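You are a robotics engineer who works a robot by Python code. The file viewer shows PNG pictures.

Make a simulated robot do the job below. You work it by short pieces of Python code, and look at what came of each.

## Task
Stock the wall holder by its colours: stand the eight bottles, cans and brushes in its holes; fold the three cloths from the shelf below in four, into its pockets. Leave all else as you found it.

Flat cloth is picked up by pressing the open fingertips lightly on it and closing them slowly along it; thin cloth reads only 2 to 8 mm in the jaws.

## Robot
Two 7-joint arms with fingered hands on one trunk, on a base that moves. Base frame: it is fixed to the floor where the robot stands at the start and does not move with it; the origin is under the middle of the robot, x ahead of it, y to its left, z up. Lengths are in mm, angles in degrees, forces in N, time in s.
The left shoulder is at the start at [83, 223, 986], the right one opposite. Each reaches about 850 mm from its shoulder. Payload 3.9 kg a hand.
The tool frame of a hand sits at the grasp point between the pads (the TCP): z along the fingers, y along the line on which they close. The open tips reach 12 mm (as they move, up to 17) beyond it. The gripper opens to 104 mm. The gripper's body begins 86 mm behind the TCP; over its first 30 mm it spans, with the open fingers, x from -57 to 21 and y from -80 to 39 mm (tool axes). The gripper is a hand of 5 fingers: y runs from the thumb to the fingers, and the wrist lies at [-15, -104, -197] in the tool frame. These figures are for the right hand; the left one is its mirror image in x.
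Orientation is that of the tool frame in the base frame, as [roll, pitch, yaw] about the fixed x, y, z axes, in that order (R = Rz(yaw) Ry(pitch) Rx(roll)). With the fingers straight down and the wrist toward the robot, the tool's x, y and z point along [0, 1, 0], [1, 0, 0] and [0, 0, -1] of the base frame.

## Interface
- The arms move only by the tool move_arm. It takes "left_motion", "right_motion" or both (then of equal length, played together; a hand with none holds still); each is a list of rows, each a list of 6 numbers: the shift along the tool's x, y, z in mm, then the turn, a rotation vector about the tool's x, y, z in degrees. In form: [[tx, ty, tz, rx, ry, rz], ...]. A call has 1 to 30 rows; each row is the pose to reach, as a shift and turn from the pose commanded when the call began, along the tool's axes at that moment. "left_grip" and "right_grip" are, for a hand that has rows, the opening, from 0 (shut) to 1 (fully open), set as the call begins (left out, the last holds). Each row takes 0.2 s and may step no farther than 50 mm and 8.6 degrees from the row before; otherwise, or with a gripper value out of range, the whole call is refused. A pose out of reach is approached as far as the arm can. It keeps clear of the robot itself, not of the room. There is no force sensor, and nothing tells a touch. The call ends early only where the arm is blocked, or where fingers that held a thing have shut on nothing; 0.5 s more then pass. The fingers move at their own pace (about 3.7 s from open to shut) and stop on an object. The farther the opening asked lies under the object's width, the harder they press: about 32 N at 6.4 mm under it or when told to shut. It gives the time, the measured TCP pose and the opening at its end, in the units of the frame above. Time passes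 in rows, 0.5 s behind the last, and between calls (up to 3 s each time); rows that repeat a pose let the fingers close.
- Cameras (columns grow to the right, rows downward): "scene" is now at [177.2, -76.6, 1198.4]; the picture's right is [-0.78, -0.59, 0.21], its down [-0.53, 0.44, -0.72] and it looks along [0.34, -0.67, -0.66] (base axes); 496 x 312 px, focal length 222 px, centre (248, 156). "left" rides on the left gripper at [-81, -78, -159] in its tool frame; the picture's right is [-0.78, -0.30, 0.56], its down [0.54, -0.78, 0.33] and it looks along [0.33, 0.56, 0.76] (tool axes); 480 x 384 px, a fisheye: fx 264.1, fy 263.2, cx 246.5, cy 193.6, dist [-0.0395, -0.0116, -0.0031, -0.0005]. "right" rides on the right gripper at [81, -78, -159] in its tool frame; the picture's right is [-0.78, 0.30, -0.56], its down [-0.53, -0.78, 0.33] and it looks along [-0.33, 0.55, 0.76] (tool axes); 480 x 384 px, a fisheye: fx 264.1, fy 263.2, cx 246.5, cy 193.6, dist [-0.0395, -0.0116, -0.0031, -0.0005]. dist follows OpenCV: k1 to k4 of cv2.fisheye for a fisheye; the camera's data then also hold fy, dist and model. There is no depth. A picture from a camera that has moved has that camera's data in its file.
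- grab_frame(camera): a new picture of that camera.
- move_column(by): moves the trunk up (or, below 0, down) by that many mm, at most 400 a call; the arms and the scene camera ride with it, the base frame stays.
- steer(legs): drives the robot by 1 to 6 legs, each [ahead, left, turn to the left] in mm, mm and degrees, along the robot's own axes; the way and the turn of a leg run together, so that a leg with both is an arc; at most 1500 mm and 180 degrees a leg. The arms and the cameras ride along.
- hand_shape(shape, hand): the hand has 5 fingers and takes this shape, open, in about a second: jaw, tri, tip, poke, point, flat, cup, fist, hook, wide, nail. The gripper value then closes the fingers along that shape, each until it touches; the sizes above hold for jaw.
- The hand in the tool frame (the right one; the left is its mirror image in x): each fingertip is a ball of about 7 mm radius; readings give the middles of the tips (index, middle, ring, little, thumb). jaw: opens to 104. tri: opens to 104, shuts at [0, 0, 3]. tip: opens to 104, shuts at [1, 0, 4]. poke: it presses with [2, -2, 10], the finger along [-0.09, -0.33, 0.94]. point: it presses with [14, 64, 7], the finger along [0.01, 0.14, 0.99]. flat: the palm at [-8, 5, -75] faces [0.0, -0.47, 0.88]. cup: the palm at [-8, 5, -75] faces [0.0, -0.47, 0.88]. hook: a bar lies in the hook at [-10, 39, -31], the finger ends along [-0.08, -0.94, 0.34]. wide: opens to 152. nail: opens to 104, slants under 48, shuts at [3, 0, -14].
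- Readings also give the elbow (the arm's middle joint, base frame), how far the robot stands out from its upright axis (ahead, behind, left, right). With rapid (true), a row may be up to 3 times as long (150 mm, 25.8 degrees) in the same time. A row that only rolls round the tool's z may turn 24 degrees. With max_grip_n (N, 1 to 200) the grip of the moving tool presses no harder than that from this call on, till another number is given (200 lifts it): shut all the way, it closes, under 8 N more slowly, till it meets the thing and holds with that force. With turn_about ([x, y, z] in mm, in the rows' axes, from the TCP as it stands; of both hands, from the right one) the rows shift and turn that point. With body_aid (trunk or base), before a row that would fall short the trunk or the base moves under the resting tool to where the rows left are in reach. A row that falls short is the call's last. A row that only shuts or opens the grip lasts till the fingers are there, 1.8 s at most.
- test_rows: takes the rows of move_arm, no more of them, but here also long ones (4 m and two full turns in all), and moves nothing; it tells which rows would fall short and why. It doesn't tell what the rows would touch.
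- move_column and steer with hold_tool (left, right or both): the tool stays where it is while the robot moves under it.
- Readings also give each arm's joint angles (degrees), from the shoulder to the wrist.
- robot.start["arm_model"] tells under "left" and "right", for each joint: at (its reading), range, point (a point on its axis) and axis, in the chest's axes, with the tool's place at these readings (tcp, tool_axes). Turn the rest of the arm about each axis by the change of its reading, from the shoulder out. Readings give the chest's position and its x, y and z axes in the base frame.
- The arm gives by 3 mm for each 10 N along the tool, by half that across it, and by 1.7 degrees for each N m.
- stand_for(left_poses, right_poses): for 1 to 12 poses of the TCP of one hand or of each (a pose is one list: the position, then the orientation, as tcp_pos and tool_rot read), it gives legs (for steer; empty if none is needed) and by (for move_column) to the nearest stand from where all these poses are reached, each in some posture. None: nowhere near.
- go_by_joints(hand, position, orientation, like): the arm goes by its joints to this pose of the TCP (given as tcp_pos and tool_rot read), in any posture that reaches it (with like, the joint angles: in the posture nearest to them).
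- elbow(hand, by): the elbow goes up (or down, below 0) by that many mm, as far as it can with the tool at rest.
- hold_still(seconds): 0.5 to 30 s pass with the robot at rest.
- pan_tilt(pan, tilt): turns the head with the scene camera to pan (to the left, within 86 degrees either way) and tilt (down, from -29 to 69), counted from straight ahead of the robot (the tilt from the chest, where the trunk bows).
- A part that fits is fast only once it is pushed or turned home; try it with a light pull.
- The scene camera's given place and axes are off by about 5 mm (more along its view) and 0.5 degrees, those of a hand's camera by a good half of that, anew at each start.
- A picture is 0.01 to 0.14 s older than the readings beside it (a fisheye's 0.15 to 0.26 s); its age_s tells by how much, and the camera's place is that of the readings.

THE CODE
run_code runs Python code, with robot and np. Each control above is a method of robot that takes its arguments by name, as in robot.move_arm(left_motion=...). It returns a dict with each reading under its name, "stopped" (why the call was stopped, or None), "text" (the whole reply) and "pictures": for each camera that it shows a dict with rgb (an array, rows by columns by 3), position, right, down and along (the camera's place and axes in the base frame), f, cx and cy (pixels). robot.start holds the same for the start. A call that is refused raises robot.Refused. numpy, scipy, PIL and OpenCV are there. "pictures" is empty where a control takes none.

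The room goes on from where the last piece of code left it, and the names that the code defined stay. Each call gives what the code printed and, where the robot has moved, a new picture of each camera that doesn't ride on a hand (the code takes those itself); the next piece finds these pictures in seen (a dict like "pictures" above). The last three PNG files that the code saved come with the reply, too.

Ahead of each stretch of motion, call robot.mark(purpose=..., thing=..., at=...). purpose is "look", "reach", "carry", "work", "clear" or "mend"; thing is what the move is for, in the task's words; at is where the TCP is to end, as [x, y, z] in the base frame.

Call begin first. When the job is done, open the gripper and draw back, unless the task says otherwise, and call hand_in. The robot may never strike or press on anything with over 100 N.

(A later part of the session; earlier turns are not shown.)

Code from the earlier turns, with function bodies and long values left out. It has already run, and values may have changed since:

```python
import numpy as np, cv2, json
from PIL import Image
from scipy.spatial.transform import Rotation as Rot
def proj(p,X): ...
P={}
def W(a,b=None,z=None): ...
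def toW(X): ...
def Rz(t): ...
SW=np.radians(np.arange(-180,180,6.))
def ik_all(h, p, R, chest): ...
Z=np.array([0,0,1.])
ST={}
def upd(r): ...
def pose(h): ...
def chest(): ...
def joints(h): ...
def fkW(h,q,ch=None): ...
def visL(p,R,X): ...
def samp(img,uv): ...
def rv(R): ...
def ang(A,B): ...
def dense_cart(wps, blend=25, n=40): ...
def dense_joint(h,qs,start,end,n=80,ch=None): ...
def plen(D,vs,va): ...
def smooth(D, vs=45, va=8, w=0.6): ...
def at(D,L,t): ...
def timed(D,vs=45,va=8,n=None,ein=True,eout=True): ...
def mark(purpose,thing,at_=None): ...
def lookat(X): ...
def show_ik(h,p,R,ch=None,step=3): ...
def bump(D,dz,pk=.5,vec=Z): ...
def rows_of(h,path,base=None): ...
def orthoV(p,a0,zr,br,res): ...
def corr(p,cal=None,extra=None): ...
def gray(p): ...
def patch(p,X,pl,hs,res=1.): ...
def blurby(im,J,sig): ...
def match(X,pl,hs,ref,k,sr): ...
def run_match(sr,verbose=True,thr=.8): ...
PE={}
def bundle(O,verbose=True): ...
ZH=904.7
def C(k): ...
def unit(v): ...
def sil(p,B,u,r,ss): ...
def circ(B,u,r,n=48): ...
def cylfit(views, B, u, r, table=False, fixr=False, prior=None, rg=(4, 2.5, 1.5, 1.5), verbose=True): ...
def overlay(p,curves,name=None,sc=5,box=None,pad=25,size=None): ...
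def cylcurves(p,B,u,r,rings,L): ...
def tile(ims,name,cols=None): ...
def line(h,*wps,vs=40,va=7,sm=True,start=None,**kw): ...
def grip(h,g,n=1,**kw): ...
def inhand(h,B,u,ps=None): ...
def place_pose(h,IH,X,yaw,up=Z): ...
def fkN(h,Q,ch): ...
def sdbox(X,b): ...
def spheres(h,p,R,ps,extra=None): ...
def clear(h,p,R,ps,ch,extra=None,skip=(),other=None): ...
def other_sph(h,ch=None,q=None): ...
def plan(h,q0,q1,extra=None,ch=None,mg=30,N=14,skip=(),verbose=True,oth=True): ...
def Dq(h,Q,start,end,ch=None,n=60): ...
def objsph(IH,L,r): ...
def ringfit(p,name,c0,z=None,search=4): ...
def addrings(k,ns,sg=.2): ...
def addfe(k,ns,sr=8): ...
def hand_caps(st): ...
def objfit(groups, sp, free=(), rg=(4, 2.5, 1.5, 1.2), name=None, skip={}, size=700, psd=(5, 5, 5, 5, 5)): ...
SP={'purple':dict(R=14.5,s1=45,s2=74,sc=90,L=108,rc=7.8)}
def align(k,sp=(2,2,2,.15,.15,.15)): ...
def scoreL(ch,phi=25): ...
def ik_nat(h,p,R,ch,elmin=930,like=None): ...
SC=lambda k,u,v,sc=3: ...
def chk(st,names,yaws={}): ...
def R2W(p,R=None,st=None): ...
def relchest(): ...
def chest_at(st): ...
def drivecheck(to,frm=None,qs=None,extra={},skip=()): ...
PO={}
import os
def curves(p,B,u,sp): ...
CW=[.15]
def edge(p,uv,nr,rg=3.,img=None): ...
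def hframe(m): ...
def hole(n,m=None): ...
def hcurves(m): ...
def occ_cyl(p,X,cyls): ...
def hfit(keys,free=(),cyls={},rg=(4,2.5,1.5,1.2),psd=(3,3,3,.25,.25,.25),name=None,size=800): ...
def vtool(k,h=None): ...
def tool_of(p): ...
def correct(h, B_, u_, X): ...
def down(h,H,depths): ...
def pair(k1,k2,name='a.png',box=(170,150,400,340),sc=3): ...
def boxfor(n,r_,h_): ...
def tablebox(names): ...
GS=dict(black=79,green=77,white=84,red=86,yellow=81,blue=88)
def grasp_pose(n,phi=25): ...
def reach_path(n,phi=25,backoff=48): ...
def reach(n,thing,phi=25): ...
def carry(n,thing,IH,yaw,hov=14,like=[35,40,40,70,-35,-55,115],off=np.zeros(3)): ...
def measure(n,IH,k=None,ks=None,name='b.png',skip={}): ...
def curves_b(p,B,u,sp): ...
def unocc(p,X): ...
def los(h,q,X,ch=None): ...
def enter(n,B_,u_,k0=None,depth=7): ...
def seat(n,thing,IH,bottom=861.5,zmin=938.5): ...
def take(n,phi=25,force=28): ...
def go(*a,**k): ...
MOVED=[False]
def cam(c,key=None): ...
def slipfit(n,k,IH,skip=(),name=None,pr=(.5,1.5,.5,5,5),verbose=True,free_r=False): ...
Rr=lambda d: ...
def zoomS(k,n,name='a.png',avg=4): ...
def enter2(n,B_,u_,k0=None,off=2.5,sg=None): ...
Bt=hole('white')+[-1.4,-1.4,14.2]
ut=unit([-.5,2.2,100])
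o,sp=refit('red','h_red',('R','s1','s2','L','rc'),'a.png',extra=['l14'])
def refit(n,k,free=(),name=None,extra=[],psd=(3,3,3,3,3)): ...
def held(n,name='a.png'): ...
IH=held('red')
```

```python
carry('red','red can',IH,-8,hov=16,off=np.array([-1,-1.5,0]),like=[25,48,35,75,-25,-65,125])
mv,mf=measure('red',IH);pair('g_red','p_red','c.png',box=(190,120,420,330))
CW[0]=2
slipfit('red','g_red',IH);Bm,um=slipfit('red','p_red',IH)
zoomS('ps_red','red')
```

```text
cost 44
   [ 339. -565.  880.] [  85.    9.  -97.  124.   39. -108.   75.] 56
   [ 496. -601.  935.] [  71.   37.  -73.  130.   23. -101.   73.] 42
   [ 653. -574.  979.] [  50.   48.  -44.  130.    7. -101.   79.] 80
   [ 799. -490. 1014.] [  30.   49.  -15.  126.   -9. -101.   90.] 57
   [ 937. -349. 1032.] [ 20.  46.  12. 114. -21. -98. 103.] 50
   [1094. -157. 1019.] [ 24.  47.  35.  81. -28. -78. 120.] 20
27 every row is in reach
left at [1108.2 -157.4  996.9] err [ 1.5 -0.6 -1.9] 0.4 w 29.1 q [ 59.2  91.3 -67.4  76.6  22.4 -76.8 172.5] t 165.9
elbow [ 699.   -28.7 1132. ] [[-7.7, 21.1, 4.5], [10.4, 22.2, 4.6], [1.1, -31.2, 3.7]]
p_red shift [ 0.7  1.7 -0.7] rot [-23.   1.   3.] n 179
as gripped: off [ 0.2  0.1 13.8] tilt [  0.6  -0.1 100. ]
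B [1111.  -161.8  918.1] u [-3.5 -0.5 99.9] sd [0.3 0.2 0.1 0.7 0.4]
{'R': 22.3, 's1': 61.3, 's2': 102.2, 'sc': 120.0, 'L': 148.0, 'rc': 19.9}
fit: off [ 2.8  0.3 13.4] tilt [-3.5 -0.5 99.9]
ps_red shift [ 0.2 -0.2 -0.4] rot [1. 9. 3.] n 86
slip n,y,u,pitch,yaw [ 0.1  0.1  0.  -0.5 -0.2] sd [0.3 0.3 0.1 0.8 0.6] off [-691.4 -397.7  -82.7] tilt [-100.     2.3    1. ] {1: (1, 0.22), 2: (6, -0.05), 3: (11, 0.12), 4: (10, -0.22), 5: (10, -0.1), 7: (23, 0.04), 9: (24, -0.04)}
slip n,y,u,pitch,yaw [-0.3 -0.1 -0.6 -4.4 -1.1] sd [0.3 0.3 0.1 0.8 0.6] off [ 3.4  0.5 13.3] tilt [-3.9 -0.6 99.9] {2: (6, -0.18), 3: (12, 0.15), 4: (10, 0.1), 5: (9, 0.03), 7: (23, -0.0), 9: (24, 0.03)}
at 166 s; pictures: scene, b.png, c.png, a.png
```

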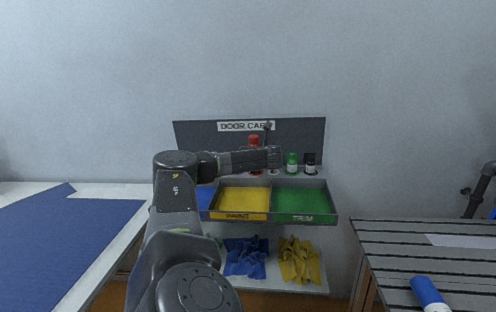

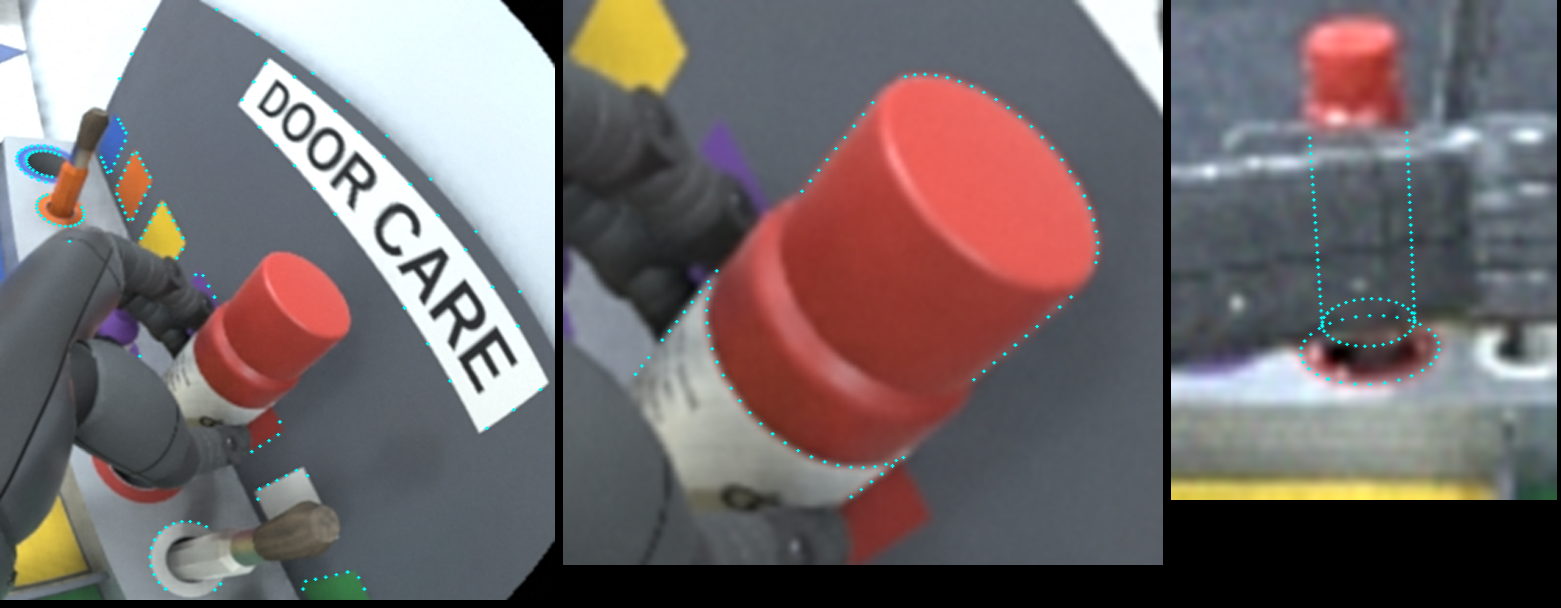

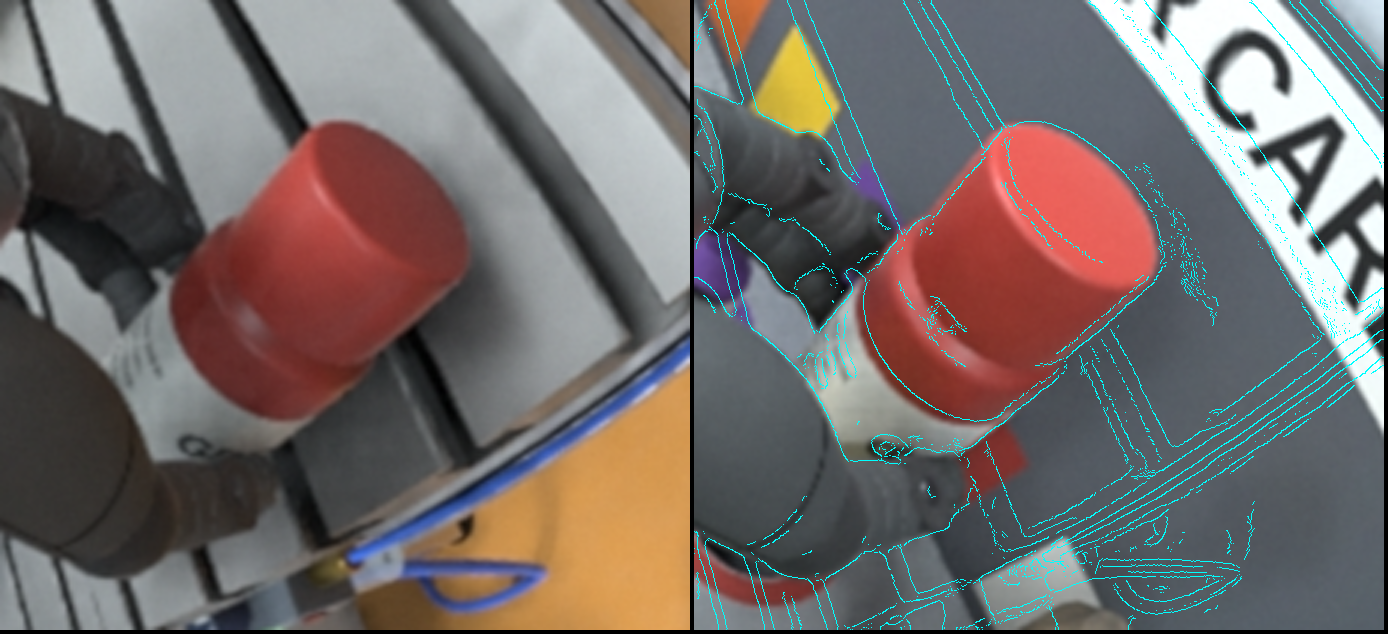

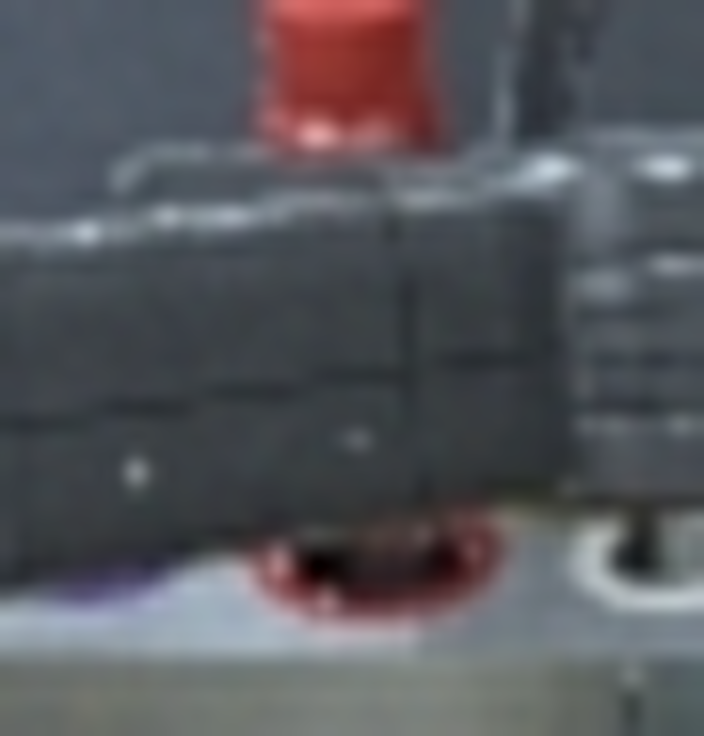

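```python
upd(robot.elbow(hand='left',by=-160));MOVED[0]=True;print(joints('left'),toW(ST['left_elbow']),pose('left')[0])
cam('left','p_red');cam('scene','ps_red')
mv,mf=measure('red',IH);CW[0]=2
Bm,um=slipfit('red','p_red',IH);zoomS('ps_red','red')
```

```text
[ 59.6  91.4 -67.5  76.6  22.4 -76.9 172.3] [ 699.   -28.7 1131. ] [1108.3 -157.2  997.4]
p_red shift [-0.   1.3 -0.2] rot [-20.   0.   8.] n 179
as gripped: off [-0.3 -0.  14.6] tilt [  0.6  -0.1 100. ]
B [1110.4 -162.   919. ] u [-3.5 -0.6 99.9] sd [0.3 0.2 0.1 0.7 0.4]
{'R': 22.3, 's1': 61.3, 's2': 102.2, 'sc': 120.0, 'L': 148.0, 'rc': 19.9}
fit: off [ 2.2  0.2 14.3] tilt [-3.5 -0.6 99.9]
ps_red shift [-0.  -0.5 -0.3] rot [1. 8. 1.] n 87
slip n,y,u,pitch,yaw [-0.3 -0.1 -0.5 -4.4 -1.1] sd [0.3 0.3 0.1 0.8 0.6] off [ 2.8  0.3 14.2] tilt [-3.9 -0.6 99.9] {2: (6, -0.18), 3: (12, 0.23), 4: (10, 0.05), 5: (9, 0.01), 7: (22, -0.0), 9: (24, 0.06)}
at 168 s; pictures: scene, b.png, a.png
```

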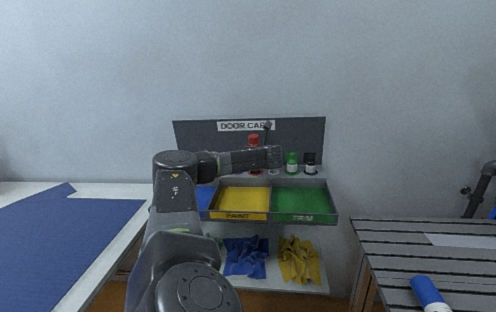

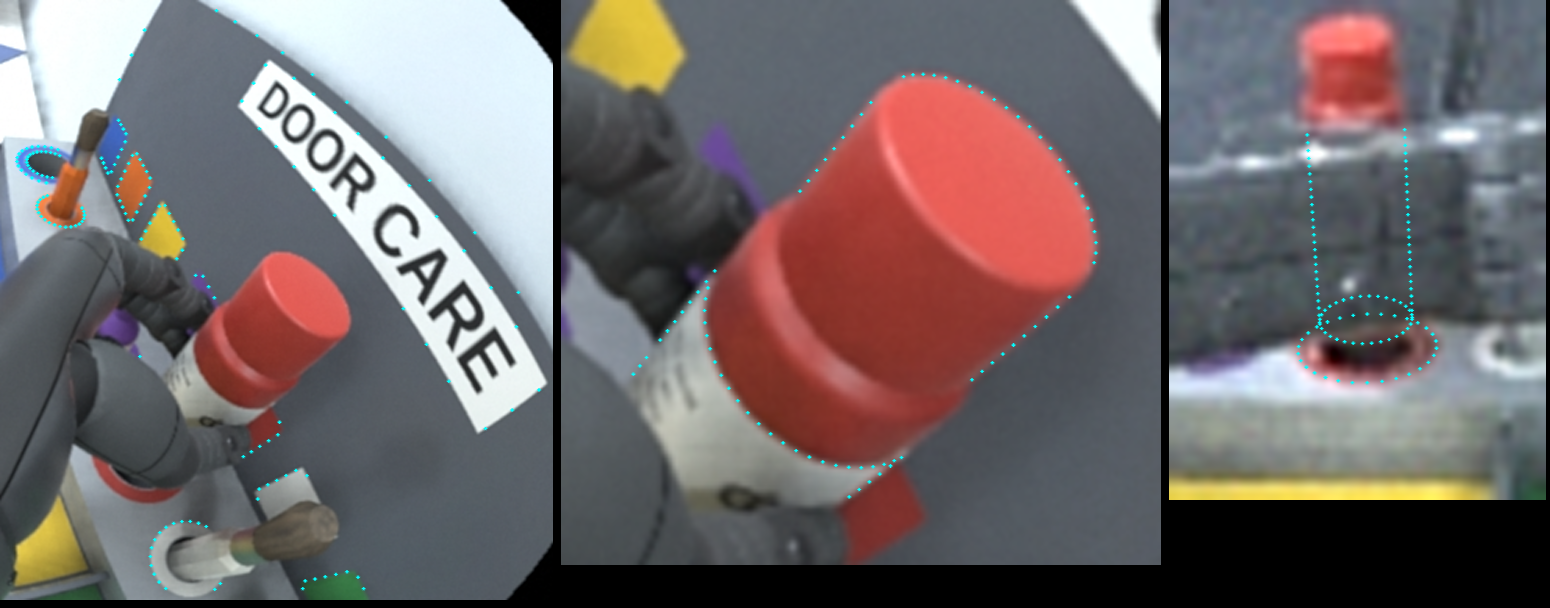

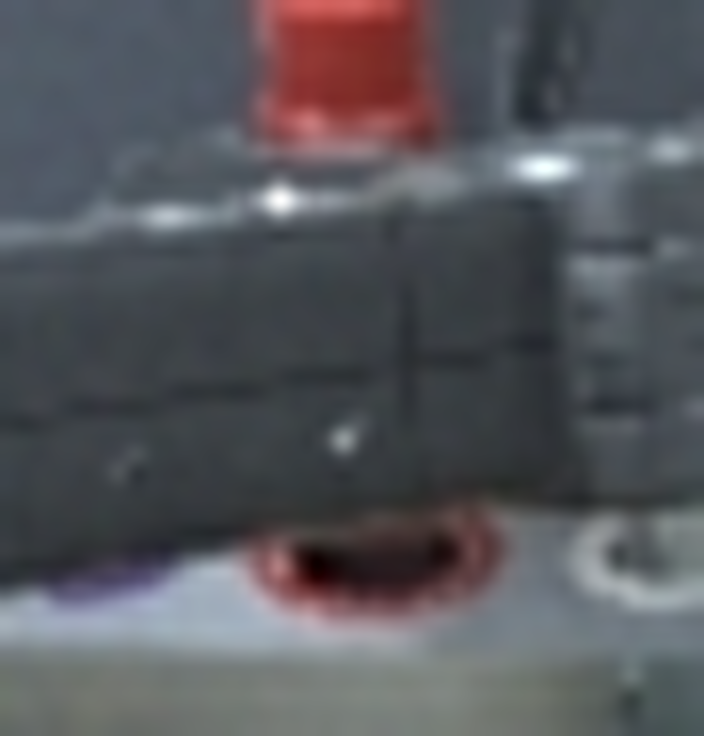

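```python
show_ik('left',*pose('left'),step=2)
Bt=Bm+[-.7,-1.2,0];ut=unit(Bm+um*110-Bt)
H=correct('left',Bt,ut,hole('red'));print(H[0]-pose('left')[0])
r_=go([(H[0]+[0,0,4],H[1]),(H[0]-[0,0,6],H[1]),(H[0]-[0,0,40],H[1])],test=True)
```

```text
[ 138.   43.  143.   77.   67.  -40. -145.] [ 691. -213. 1277.] 4
    [ 132.   38.  137.   77.   72.  -32. -141.] [ 685. -250. 1271.] 10
    [ 126.   33.  131.   77.   77.  -25. -136.] [ 678. -285. 1258.] 16
    [ 119.   28.  125.   77.   83.  -17. -133.] [ 671. -316. 1237.] 22
    [ 112.   25.  118.   77.   91.  -10. -131.] [ 665. -341. 1210.] 29
    [ 105.   22.  111.   77.  121.   -2. -152.] [ 658. -361. 1179.] 20
    [ 98.  19. 104.  77. -96.  -6.  74.] [ 652. -373. 1144.] 42
    [ 90.  18.  97.  77. -86. -14.  73.] [ 647. -378. 1107.] 41
    [ 83.  18.  90.  77. -80. -22.  76.] [ 643. -376. 1069.] 41
    [ 75.  18.  83.  77. -74. -29.  80.] [ 640. -365. 1033.] 41
    [ 68.  20.  75.  77. -69. -37.  85.] [ 639. -347. 1000.] 43
    [ 60.  22.  68.  77. -63. -44.  89.] [ 639. -323.  971.] 45
    [ 53.  25.  62.  77. -58. -50.  95.] [ 641. -294.  948.] 48
    [ 47.  29.  55.  77. -52. -57. 100.] [ 644. -260.  931.] 52
    [ 40.  33.  49.  77. -46. -63. 106.] [ 648. -224.  921.] 52
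    [ 34.  38.  43.  77. -39. -68. 112.] [ 653. -186.  920.] 47
    [ 27.  44.  37.  77. -32. -72. 119.] [ 659. -150.  926.] 43
    [ 22.  49.  32.  77. -25. -76. 126.] [ 665. -115.  940.] 39
    [ 16.  56.  27.  77. -17. -79. 134.] [672. -84. 960.] 36
    [ 10.  62.  22.  77. -10. -81. 141.] [679. -58. 987.] 31
    [  4.  69.  18.  77.  -2. -82. 149.] [ 685.  -39. 1018.] 23
    [ -3.  76.  15.  77.   6. -81. 157.] [ 691.  -26. 1054.] 15
    [-14.  83.  16.  77.  14. -80. 165.] [ 696.  -21. 1091.] 7
    [ 135.   41.  140.   77. -111.   36.   37.] [ 688. -232. 1275.] 7
    [ 129.   35.  134.   77. -105.   29.   41.] [ 682. -268. 1265.] 13
    [ 122.   31.  128.   77. -100.   21.   45.] [ 675. -301. 1248.] 19
    [116.  27. 122.  77. -93.  13.  48.] [ 668. -329. 1224.] 25
    [109.  23. 115.  77. -83.   6.  47.] [ 661. -352. 1195.] 32
    [101.  20. 108.  77.  67.   3. -94.] [ 655. -368. 1162.] 39
    [  94.   19.  101.   77.   90.   10. -108.] [ 650. -377. 1125.] 42
    [  87.   18.   94.   77.   97.   18. -106.] [ 645. -378. 1088.] 41
    [  79.   18.   86.   77.  103.   26. -102.] [ 642. -371. 1051.] 41
    [ 71.  19.  79.  77. 108.  33. -98.] [ 640. -357. 1016.] 42
    [ 64.  21.  72.  77. 114.  40. -93.] [ 639. -336.  985.] 44
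    [ 57.  23.  65.  77. 119.  47. -88.] [ 640. -309.  959.] 45
    [ 50.  27.  58.  77. 125.  54. -83.] [ 642. -277.  938.] 39
    [ 43.  31.  52.  77. 131.  60. -77.] [ 646. -242.  925.] 33
    [ 37.  35.  46.  77. 138.  65. -71.] [ 650. -205.  920.] 26
    [ 30.  41.  40.  77. 144.  70. -64.] [ 656. -168.  922.] 20
    [ 24.  46.  35.  77. 151.  74. -57.] [ 662. -132.  932.] 13
    [ 19.  53.  29.  77. 159.  78. -50.] [669. -99. 949.] 5
    [ -45.  139.  -40.   77.   69.  -36. -143.] [ 688. -232. 1275.] 8
    [ -18.  111.  -18.   77.   43.  -65. -167.] [ 704.  -77. 1226.] 5
    [ -24.  118.  -23.   77.   49.  -59. -161.] [ 703. -106. 1250.] 11
    [ -30.  124.  -27.   77.   55.  -53. -156.] [ 700. -140. 1266.] 16
    [ -36.  131.  -32.   77.   61.  -47. -150.] [ 696. -176. 1276.] 16
    [ -42.  137.  -37.   77. -113.   40.   35.] [ 691. -213. 1277.] 10
    [ -48.  142.  -43.   77. -108.   32.   39.] [ 685. -250. 1271.] 5
    [  12.   94.  -24.   77. -154.   76.   -4.] [ 702.  -29. 1146.] 10
    [  -7.  101.  -15.   77. -147.   72.    3.] [ 704.  -43. 1181.] 17
    [ -15.  108.  -17.   77. -140.   67.    9.] [ 705.  -64. 1212.] 24
    [ -21.  115.  -20.   77. -134.   62.   16.] [ 704.  -91. 1239.] 30
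    [ -27.  121.  -25.   77. -128.   56.   22.] [ 702. -123. 1259.] 26
    [ -33.  128.  -30.   77. -122.   50.   27.] [ 698. -158. 1272.] 19
    [ -39.  134.  -35.   77. -116.   43.   32.] [ 693. -195. 1278.] 13
[  0.4   0.5 -14.1]
left hand would fall short: row 3 (row 3: joint 7 at its end (1 is at the shoulder); short by 34.0 mm and 0.0 degrees; another posture of the arm reaches the last pose; with body_aid the robot looks for a place from which the rows are in reach)
left fingertips at the last pose, as now bent (base frame): [[1005.0, -511.0, 948.0], [998.0, -507.0, 932.0], [925.0, -498.0, 950.0], [916.0, -494.0, 942.0], [976.0, -555.0, 941.0]]
at 168 s; pictures: scene
```

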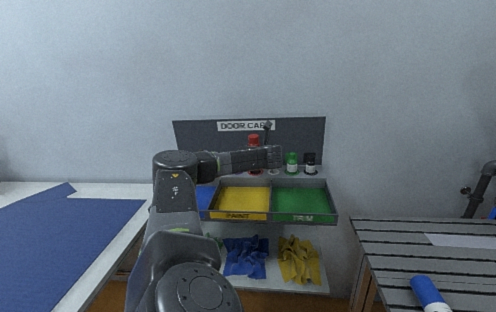

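```python
tp,tR=pose('left');axp=Bm+um*78
def yawed(d,dz=0): return (axp+Rz(np.radians(d))@(tp-axp)+[0,0,dz],Rz(np.radians(d))@tR)
SW0=SW.copy();SW=np.radians(np.arange(-180,180,2.))
for d,dz in((0,0),(6,5),(12,5),(16,5)):
    Q,el,mg=ik_all('left',*yawed(d,dz),chest());k=(el[:,1]>-130)&(el[:,2]>1040)&(el[:,2]<1150)&(Q[:,5]<0);print(d)
    for q,e in list(zip(Q[k],el[k]))[::2]:print('   ',q.round(),e.round())
SW=SW0
for d in(8,13):
    go([yawed(d/2,3),yawed(d,5),yawed(d,-15),yawed(d,-55)],test=True)
```

```text
0
    [ -1.  74.  16.  77.   4. -81. 154.] [ 689.  -30. 1042.]
    [ -3.  76.  15.  77.   6. -81. 157.] [ 691.  -26. 1054.]
    [ -6.  78.  15.  77.   9. -81. 159.] [ 693.  -24. 1066.]
    [ -9.  81.  15.  77.  12. -80. 162.] [ 695.  -22. 1078.]
    [-14.  83.  16.  77.  14. -80. 165.] [ 696.  -21. 1091.]
    [-21.  85.  20.  77.  17. -79. 167.] [ 698.  -21. 1103.]
    [-38.  87.  34.  77.  19. -78. 170.] [ 699.  -22. 1116.]
    [ 142.   93. -146.   77.   19.  -78.  170.] [ 699.  -22. 1116.]
6
    [ 13.  73.   4.  74.   1. -87. 155.] [ 698.  -51. 1041.]
    [ 13.  75.   1.  74.   4. -87. 158.] [ 700.  -47. 1052.]
    [ 13.  78.  -2.  74.   7. -87. 160.] [ 702.  -44. 1064.]
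    [ 14.  80.  -6.  74.  10. -87. 163.] [ 703.  -42. 1076.]
    [ 16.  82. -12.  74.  13. -86. 165.] [ 705.  -41. 1087.]
    [ 22.  85. -20.  74.  16. -85. 168.] [ 706.  -41. 1099.]
    [ 36.  87. -38.  74.  19. -85. 170.] [ 707.  -41. 1111.]
12
    [ 27.  73.  -9.  69.   0. -92. 158.] [ 706.  -72. 1045.]
    [ 29.  75. -14.  69.   4. -92. 160.] [ 708.  -69. 1055.]
    [ 31.  77. -20.  69.   7. -92. 162.] [ 710.  -66. 1066.]
    [ 35.  79. -27.  69.  10. -91. 165.] [ 711.  -64. 1077.]
    [ 42.  81. -37.  69.  14. -91. 167.] [ 713.  -63. 1088.]
    [ 52.  82. -50.  69.  17. -90. 169.] [ 714.  -63. 1099.]
    [ 67.  83. -69.  69.  20. -90. 172.] [ 715.  -63. 1111.]
16
    [ 35.  71. -15.  65.  -2. -95. 158.] [ 710.  -89. 1043.]
    [ 37.  73. -21.  65.   2. -95. 161.] [ 712.  -86. 1053.]
    [ 40.  75. -27.  65.   5. -95. 163.] [ 714.  -83. 1063.]
    [ 44.  76. -34.  65.   9. -94. 165.] [ 715.  -81. 1073.]
    [ 50.  78. -44.  65.  12. -94. 167.] [ 717.  -80. 1084.]
    [ 58.  79. -55.  65.  16. -93. 169.] [ 718.  -79. 1094.]
    [ 68.  80. -69.  65.  19. -93. 172.] [ 719.  -79. 1105.]
every row is in reach
left fingertips at the last pose, as now bent (base frame): [[1001.0, -509.0, 947.0], [994.0, -506.0, 931.0], [920.0, -507.0, 947.0], [911.0, -505.0, 939.0], [979.0, -557.0, 940.0]]
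every row is in reach
left fingertips at the last pose, as now bent (base frame): [[999.0, -508.0, 947.0], [991.0, -506.0, 931.0], [918.0, -513.0, 947.0], [909.0, -512.0, 939.0], [981.0, -557.0, 940.0]]
at 168 s; pictures: scene
```

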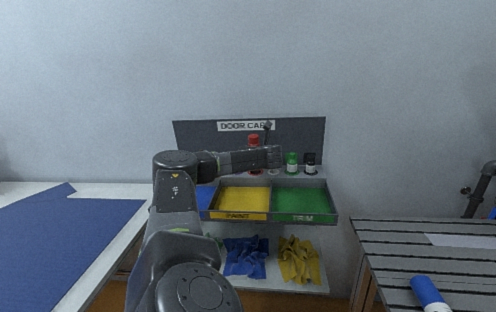

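```python
go([yawed(3,1),yawed(7,2),yawed(10.5,2),yawed(12,2)])
r_=upd(robot.elbow(hand='left',by=-110));MOVED[0]=True;print(joints('left'),toW(ST['left_elbow']),pose('left')[0],r_['text'][:80])
cam('left','p_red');cam('scene','ps_red')
mv,mf=measure('red',IH);CW[0]=2
Bm,um=slipfit('red','p_red',IH);zoomS('ps_red','red')
```

```text
left at [1107.2 -157.4  999.4] err [ 0.5 -1.1 -0.6] 0.3 w 29.1 q [ 62.7  83.1 -64.2  68.3  19.3 -89.  171.5] t 169.2
[ 26.3  62.3   7.4  68.3 -15.3 -89.9 147.1] [ 694.3 -100.6  998. ] [1106.8 -158.1  998.2] time_s: 171.3
left_tcp_pos: [986.0, -527.1, 998.2]
left_tool_rot: [-177.5, 64.4,
p_red shift [0.2 2.  0.9] rot [-26.  -7.  11.] n 187
as gripped: off [-0.7 -0.6 16.5] tilt [  0.8   0.4 100. ]
B [1109.6 -162.5  920.7] u [ -2.8  -0.2 100. ] sd [0.2 0.2 0.1 0.6 0.5]
{'R': 22.3, 's1': 61.3, 's2': 102.2, 'sc': 120.0, 'L': 148.0, 'rc': 19.9}
fit: off [ 1.5 -0.4 16. ] tilt [ -2.8  -0.2 100. ]
ps_red shift [-1.  -1.1 -1.9] rot [10.  6.  4.] n 252
slip n,y,u,pitch,yaw [-0.3  0.  -0.6 -4.3 -0.9] sd [0.3 0.3 0.1 0.8 0.6] off [ 2.3  0.4 16. ] tilt [-3.4 -0.8 99.9] {1: (1, -0.01), 2: (6, -0.17), 3: (12, 0.14), 4: (10, 0.2), 5: (9, -0.05), 7: (23, -0.05), 9: (24, 0.01)}
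at 171 s; pictures: scene, b.png, a.png
```

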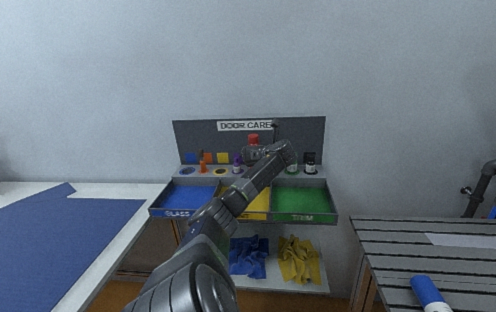

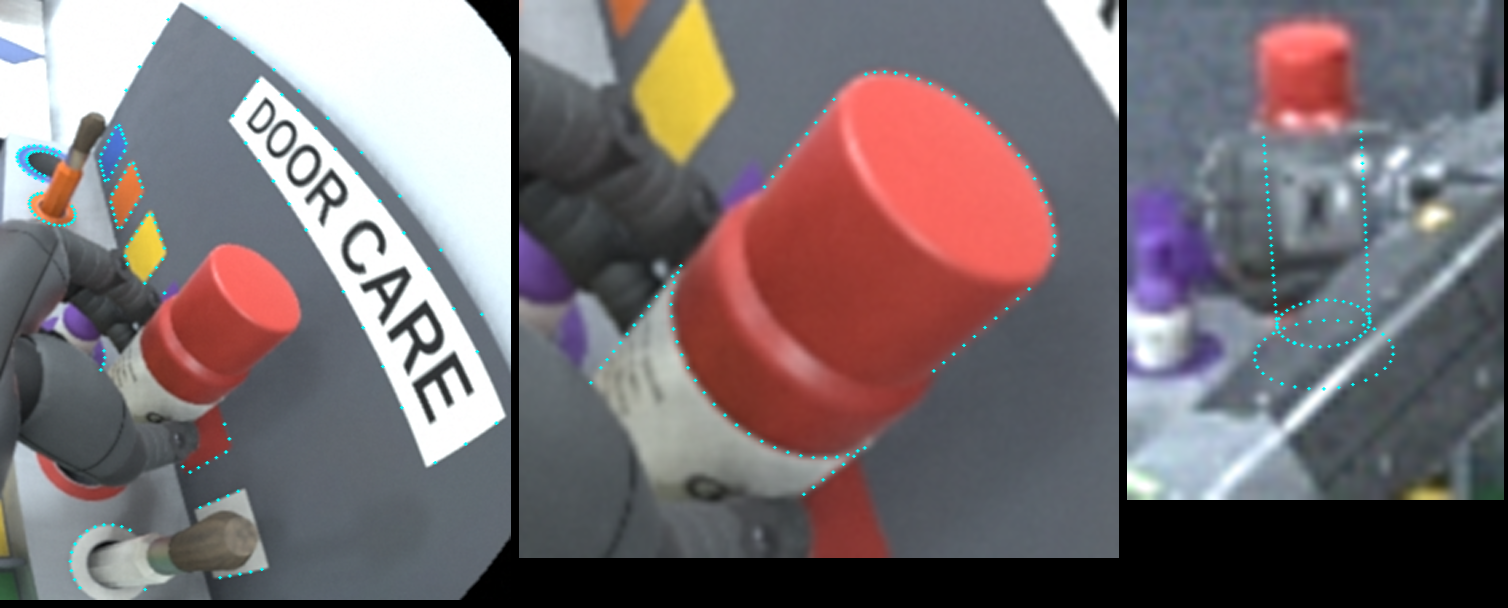

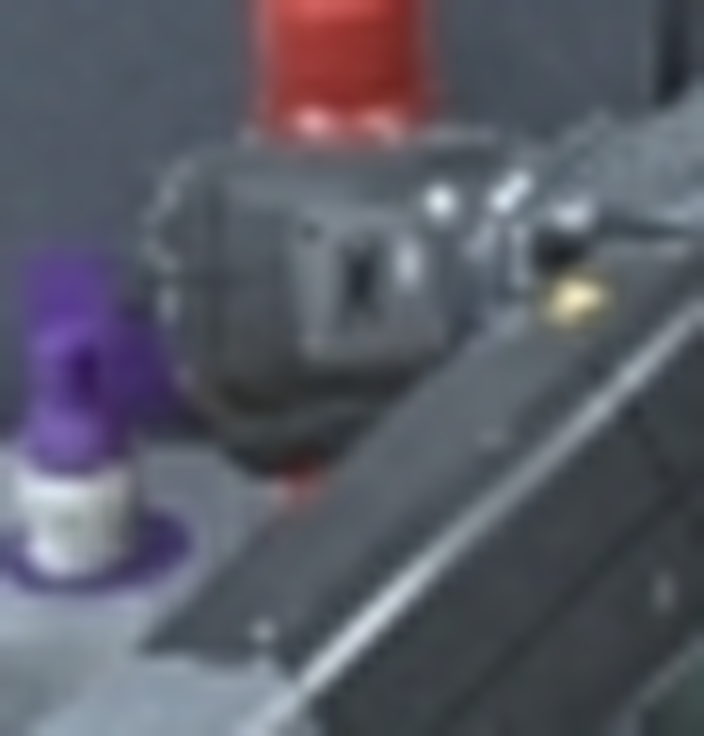

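```python
ps=fkW('left',joints('left'))[2];tp,tR=pose('left')
cy=[(Bm,um,23,148),(ps[3],unit(ps[5]-ps[3]),60,350),(ps[1],unit(ps[3]-ps[1]),70,330),(tp,unit(ps[5]-tp),55,220)]
hfit(['ps_red'],cyls={'ps_red':cy},psd=(1.5,1.5,1.5,.15,.15,.15),name='b.png',size=1100)
p=C('ps_red');CW[0]=2
ss=np.linspace(122,145,8);a_,b_=sil(p,Bm,um,19.9,ss)
for X in(a_,b_):
    uv=proj(p,W(X));d,w=edge(p,uv,np.tile([1.,0],(8,1)),2);print(d.round(2),w.round())
overlay(p,[a_,b_,circ(Bm+um*148,um,19.9,30)],'a.png',size=600,pad=6)
```

```text
ps_red shift [-0.5 -0.8 -0.6] rot [2. 8. 3.] n 245
[-0.3 -0.4 -0.5 -0.5 -0.5 -0.5 -0.5 -0.5] [19. 20. 21. 22. 22. 23. 25. 26.]
[-0.3 -0.3 -0.5 -0.5 -0.6 -0.5 -0.5 -0.4] [23. 23. 24. 25. 26. 28. 29. 28.]
at 171 s; pictures: b.png, a.png
```

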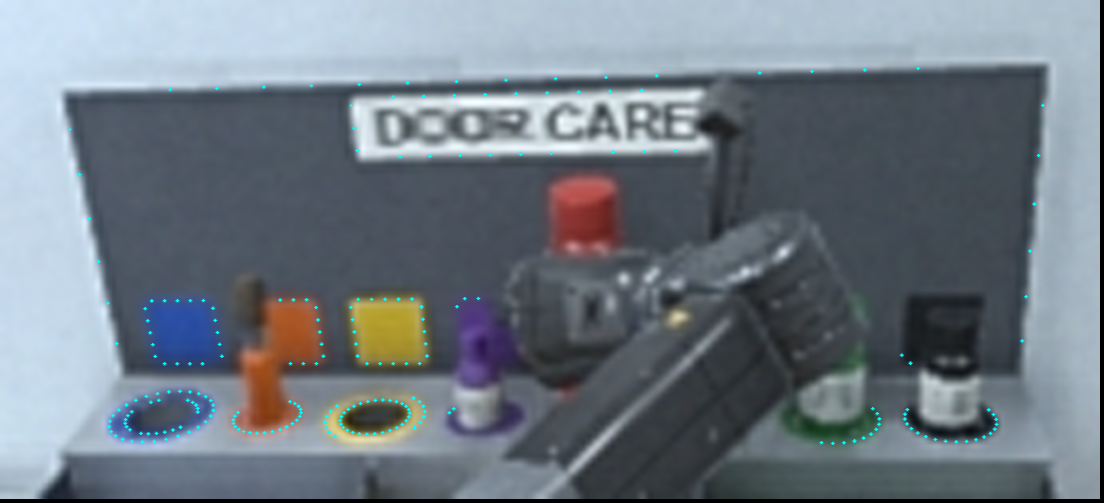

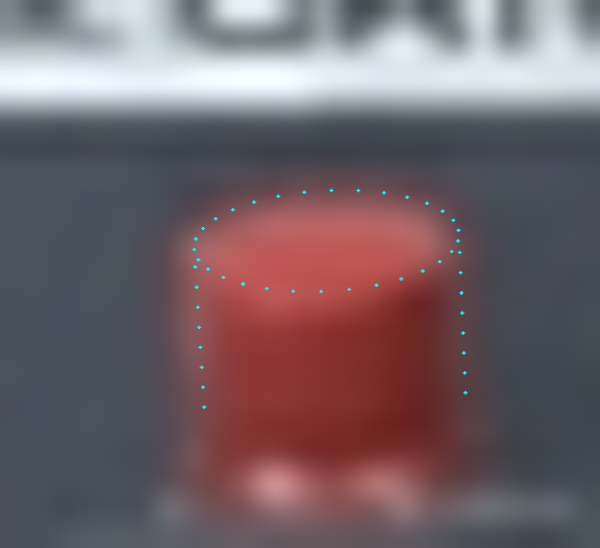

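```python
Bt=hole('red')+[1.8,.2,16];ut=unit([-3,-.2,100]);IH=inhand('left',Bt,ut,vtool('p_red'))
def pair(k1,k2,name='a.png',box=(170,120,420,340),sc=2.8):
    A,B_=[cv2.resize(np.ascontiguousarray(P[k]['rgb'][box[1]:box[3],box[0]:box[2]]),None,fx=sc,fy=sc,interpolation=cv2.INTER_CUBIC) for k in(k1,k2)]
    e=cv2.Canny(cv2.GaussianBlur(A,(0,0),2.5),10,24);B2=B_.copy();B2[e>0]=(0,255,255);tile([A,B2],name)
mark('carry','red can',hole('red')+[0,0,36])
Be,ue=enter2('red',Bt,ut,off=2.5)
```

```text
left at [1107.8 -157.9  975.9] err [ 1.  -0.8 -0.6] 0.1 w 29.1 q [ 26.   61.    7.3  66.5 -15.2 -88.8 147.4] t 173.5
[[-7.7, 21.1, 4.5], [10.4, 22.2, 4.6], [1.1, -31.2, 3.7]]
e_red shift [-1.4  2.4  1.6] rot [-44.  10. -23.] n 201
slip n,y,u,pitch,yaw [-0.  -0.6 -0.1  0.3  0.1] sd [0.3 0.3 0.2 0.8 0.6] off [-0.2 -1.1 -5.7] tilt [ -0.3   0.6 100. ] {1: (2, 0.52), 2: (7, -0.16), 3: (11, 0.22), 4: (10, 0.21), 5: (10, -0.06), 7: (23, -0.02), 9: (24, -0.04)}
at 173 s; pictures: scene, a.png
```

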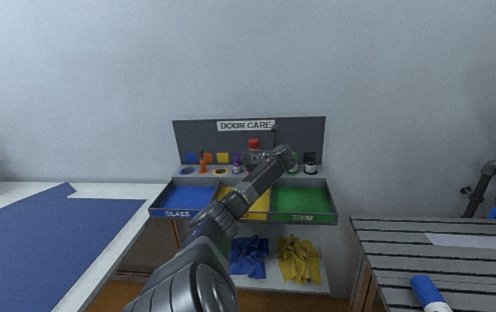

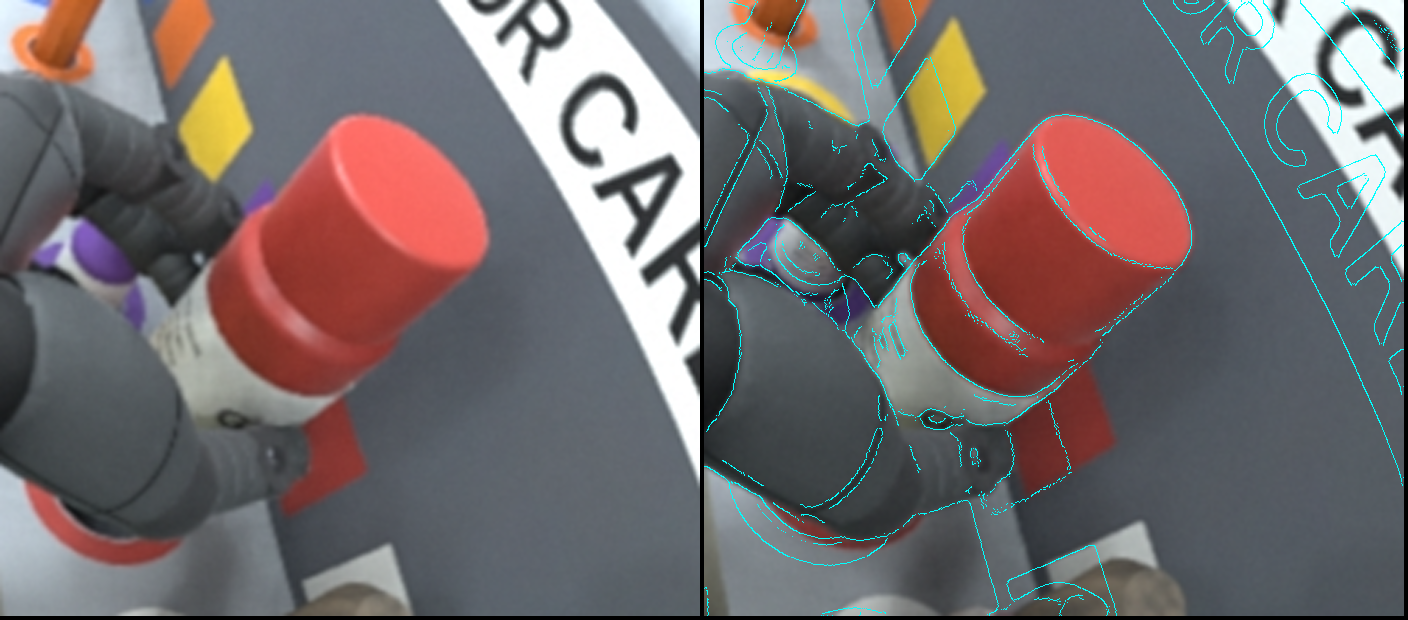

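```python
seat('red','red can',IH,bottom=863.5);pair('d_red','o_red','b.png')
reach('yellow','yellow bottle')
PO['yellow'],SP['yellow']=refit('yellow','h_yellow',('R','s1','s2','L','rc'),'a.png',psd=(3,3,1,3,3))
print(toW(ST['left_elbow']))
```

```text
tcp z 942.1343596999966 bottom 863.5
left at [1107.6 -158.   941.9] err [ 0.4 -1.1 -0.2] 0.2 w 29.1 q [ 24.1  58.6   7.4  64.4 -16.8 -86.2 150.5] t 174.9
left w 63.7 [[-8.1, 37.6, 4.3], [8.8, 37.4, 4.2], [-0.5, -39.4, 1.9]] t 177.4
27 every row is in reach
left at [ 410. -840.  880.] err [ 4.7 -4.6  0.5] 0.2 w 68.1 q [ 78.4  -5.5 -74.7  57.5  29.3 -73.2  25.5] t 184.1
B [ 482.3 -837.9  821.6] u [-99.8   5.7   0. ] sd [0.2 0.4 0.6 0.2 0.3]
{'R': 22.0, 's1': 57.1, 's2': 92.8, 'sc': 112.0, 'L': 136.4, 'rc': 12.0}
[ 496.8 -467.3 1047. ]
at 184 s; pictures: scene, b.png, a.png
```

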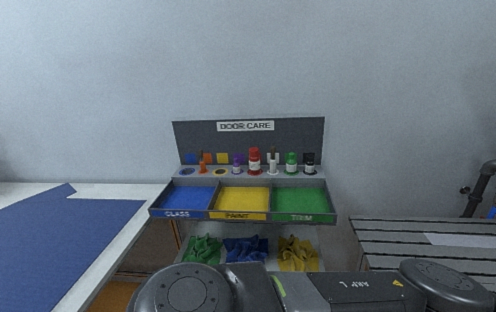

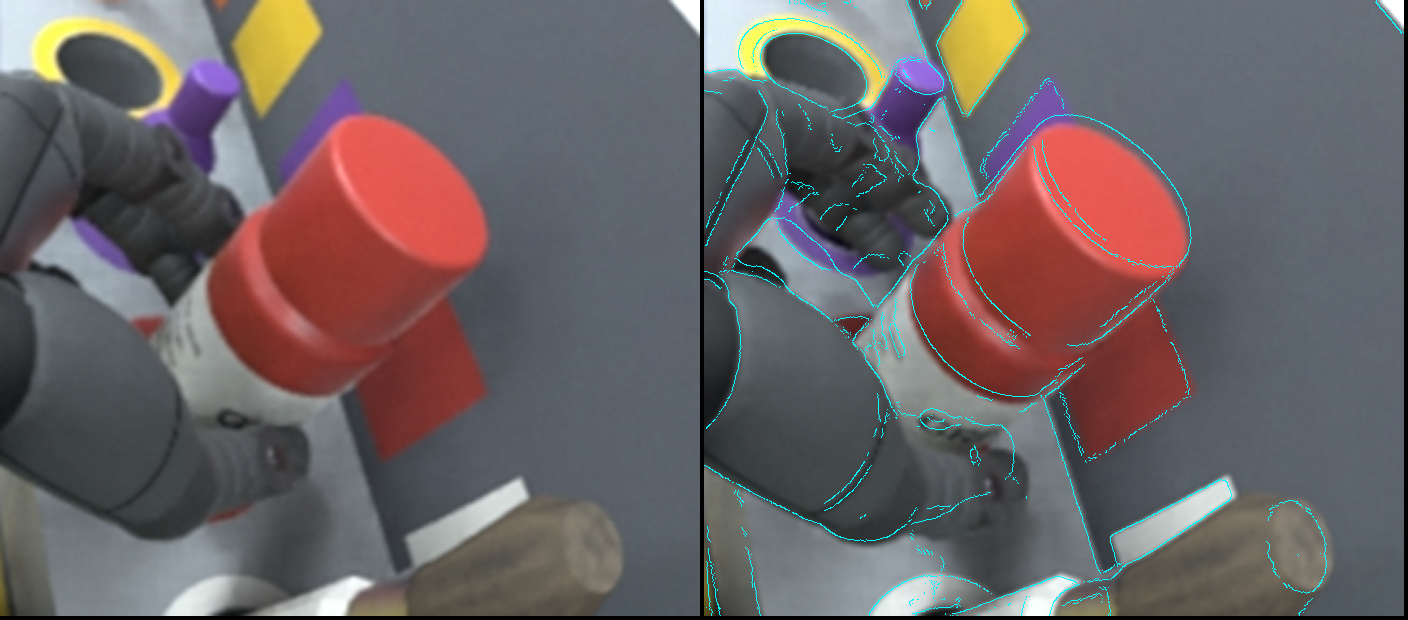

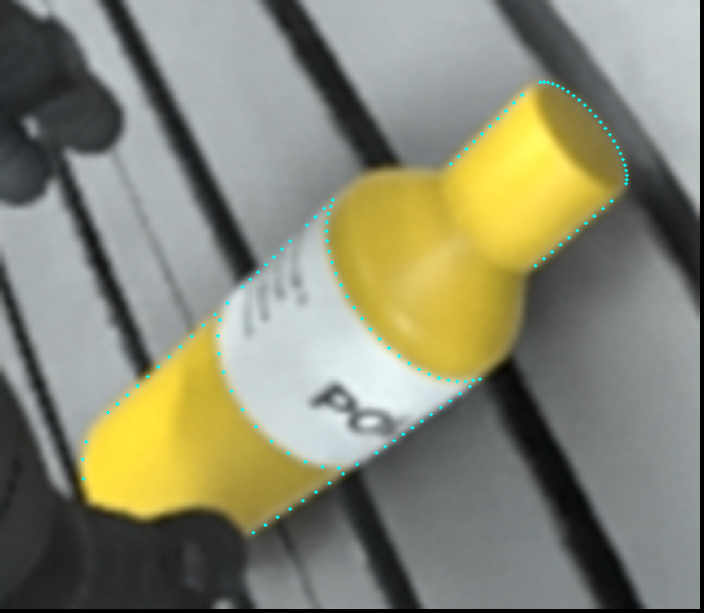

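```python
import inspect
print(PO['yellow'],SP['yellow'],pose('left'),joints('left'))
```

```text
(array([ 482.3, -837.9,  821.6]), array([-1. ,  0.1,  0. ])) {'R': np.float64(22.030905185211505), 's1': np.float64(57.13343253158235), 's2': np.float64(92.79417792846057), 'sc': 112, 'L': np.float64(136.36140036275629), 'rc': np.float64(12.013173416187994)} (array([ 409. , -839.7,  879.8]), array([[ 0.9, -0.1,  0.4],
       [-0. , -1. , -0. ],
       [ 0.4, -0. , -0.9]])) [ 78.4  -5.5 -74.7  57.5  29.3 -73.2  25.5]
at 184 s; pictures: none, as the robot has not moved
```

```python
take('yellow',force=200); IH=held('yellow'); print(ST['left_opening'] if 'left_opening' in ST else [k for k in ST])
```

```text
left at [ 407.  -834.9  823.9] err [ 0.5  0.2 -0.5] 0.3 w 68.1 q [ 77.4  -5.  -84.7  55.6  32.  -66.5  32.4] t 185.5
left w 29.1 [[-8.4, 21.6, 3.8], [9.9, 22.2, 3.7], [-0.4, -29.5, 3.2]] t 187.9
B [ 482.4 -837.3  820.9] u [-99.8   5.6   0.1] sd [0.3 0.4 0.3 0.1 0.1]
{'R': 21.6, 's1': 57.1, 's2': 95.1, 'sc': 112.0, 'L': 138.5, 'rc': 11.9}
B [ 482.7 -833.2  821.8] u [-99.8   5.8   0.5] sd [0.1 0.1 0.1 0.3 0.3]
{'R': 21.6, 's1': 57.1, 's2': 95.1, 'sc': 112.0, 'L': 138.5, 'rc': 11.9}
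in hand [68.5 -5.5 33.7] [-90.5  -0.5 -42.4]
['stopped', 'time_s', 'left_tcp_pos', 'left_tool_rot', 'left_grip_width', 'left_shape', 'left_fingertips', 'left_joint angles', 'left_elbow', 'right_tcp_pos', 'right_tool_rot', 'right_grip_width', 'right_shape', 'right_fingertips', 'right_joint angles', 'right_elbow', 'trunk travel left (down, up)', 'robot x, y, heading', 'stands out', 'chest position', 'chest axes', 'head pan, tilt', 'arm_model', "left joints allow a turn about the tool's z of", "right joints allow a turn about the tool's z of", 'left hand out of reach, approached as far as the arm can']
at 188 s; pictures: scene, a.png
```

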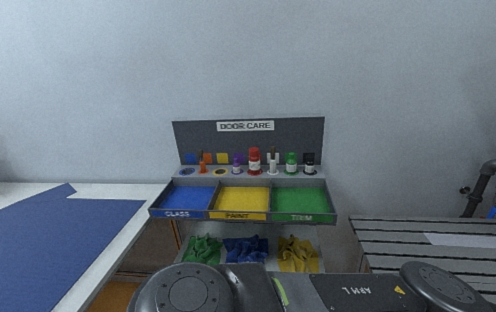

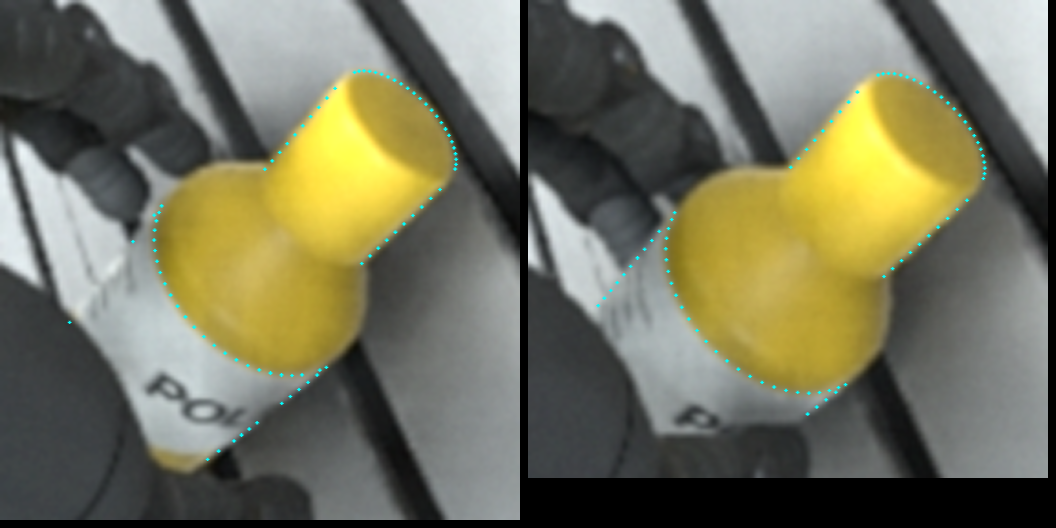

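```python
n='yellow'
for yaw in (0,):
    try:
        carry(n,'yellow bottle',IH,yaw,hov=16,off=np.array([-1,-1.5,0]),like=[25,45,55,72,-25,-55,110]);break
    except Exception as e: print('fail',yaw,e)
mv,mf=measure(n,IH);CW[0]=2;Bm,um=slipfit(n,'p_'+n,IH);pair('g_'+n,'p_'+n,'c.png')
```

```text
cost 56
   [ 406. -835.  880.] [ 82.  -5. -81.  59.  35. -72.  30.] 56
   [ 547. -738.  919.] [ 61.  17. -51.  94.  11. -91.  40.] 75
   [ 683. -595.  966.] [  38.   27.  -22.  120.   -8. -100.   50.] 68
   [ 814. -422. 1004.] [  22.   30.    8.  130.  -22. -101.   62.] 48
   [ 943. -224. 1024.] [ 17.  33.  37. 118. -30. -93.  80.] 45
   [1094.   -7. 1017.] [ 23.  45.  59.  78. -33. -66. 107.] 10
28 every row is in reach
left at [1109.3   -8.6  992. ] err [ 2.9 -2.6 -5. ] 0.4 w 28.1 q [ 84.  102.7 -95.7  73.1  23.3 -68.7 172.8] t 194.8
elbow [ 665.7   27.3 1137. ] [[-8.8, 21.1, 4.1], [9.9, 22.2, 3.7], [0.7, -29.7, 3.1]]
p_yellow shift [ 0.3  0.7 -0.8] rot [ 10.  -0. -12.] n 74
as gripped: off [ 2.1 -2.5 11. ] tilt [ -0.3   0.4 100. ]
B [1111.1  -10.2  915.8] u [-2.  -3.5 99.9] sd [0.3 0.2 0.2 1.  0.7]
{'R': 21.6, 's1': 57.1, 's2': 95.1, 'sc': 112.0, 'L': 138.5, 'rc': 11.9}
fit: off [ 2.3  0.1 11.1] tilt [-2.  -3.5 99.9]
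ps_yellow shift [-0.7 -0.7 -0.1] rot [-0.  7.  2.] n 154
slip n,y,u,pitch,yaw [-0.5  0.1  0.1 -3.3 -5.3] sd [0.3 0.3 0.3 1.3 0.9] off [ 4.2  1.6 11.2] tilt [-3.6 -4.8 99.8] {1: (1, -0.37), 2: (2, -0.92), 3: (11, 0.2), 4: (9, -0.11), 5: (10, 0.09), 7: (23, 0.02), 9: (24, 0.03)}
at 195 s; pictures: scene, b.png, c.png
```

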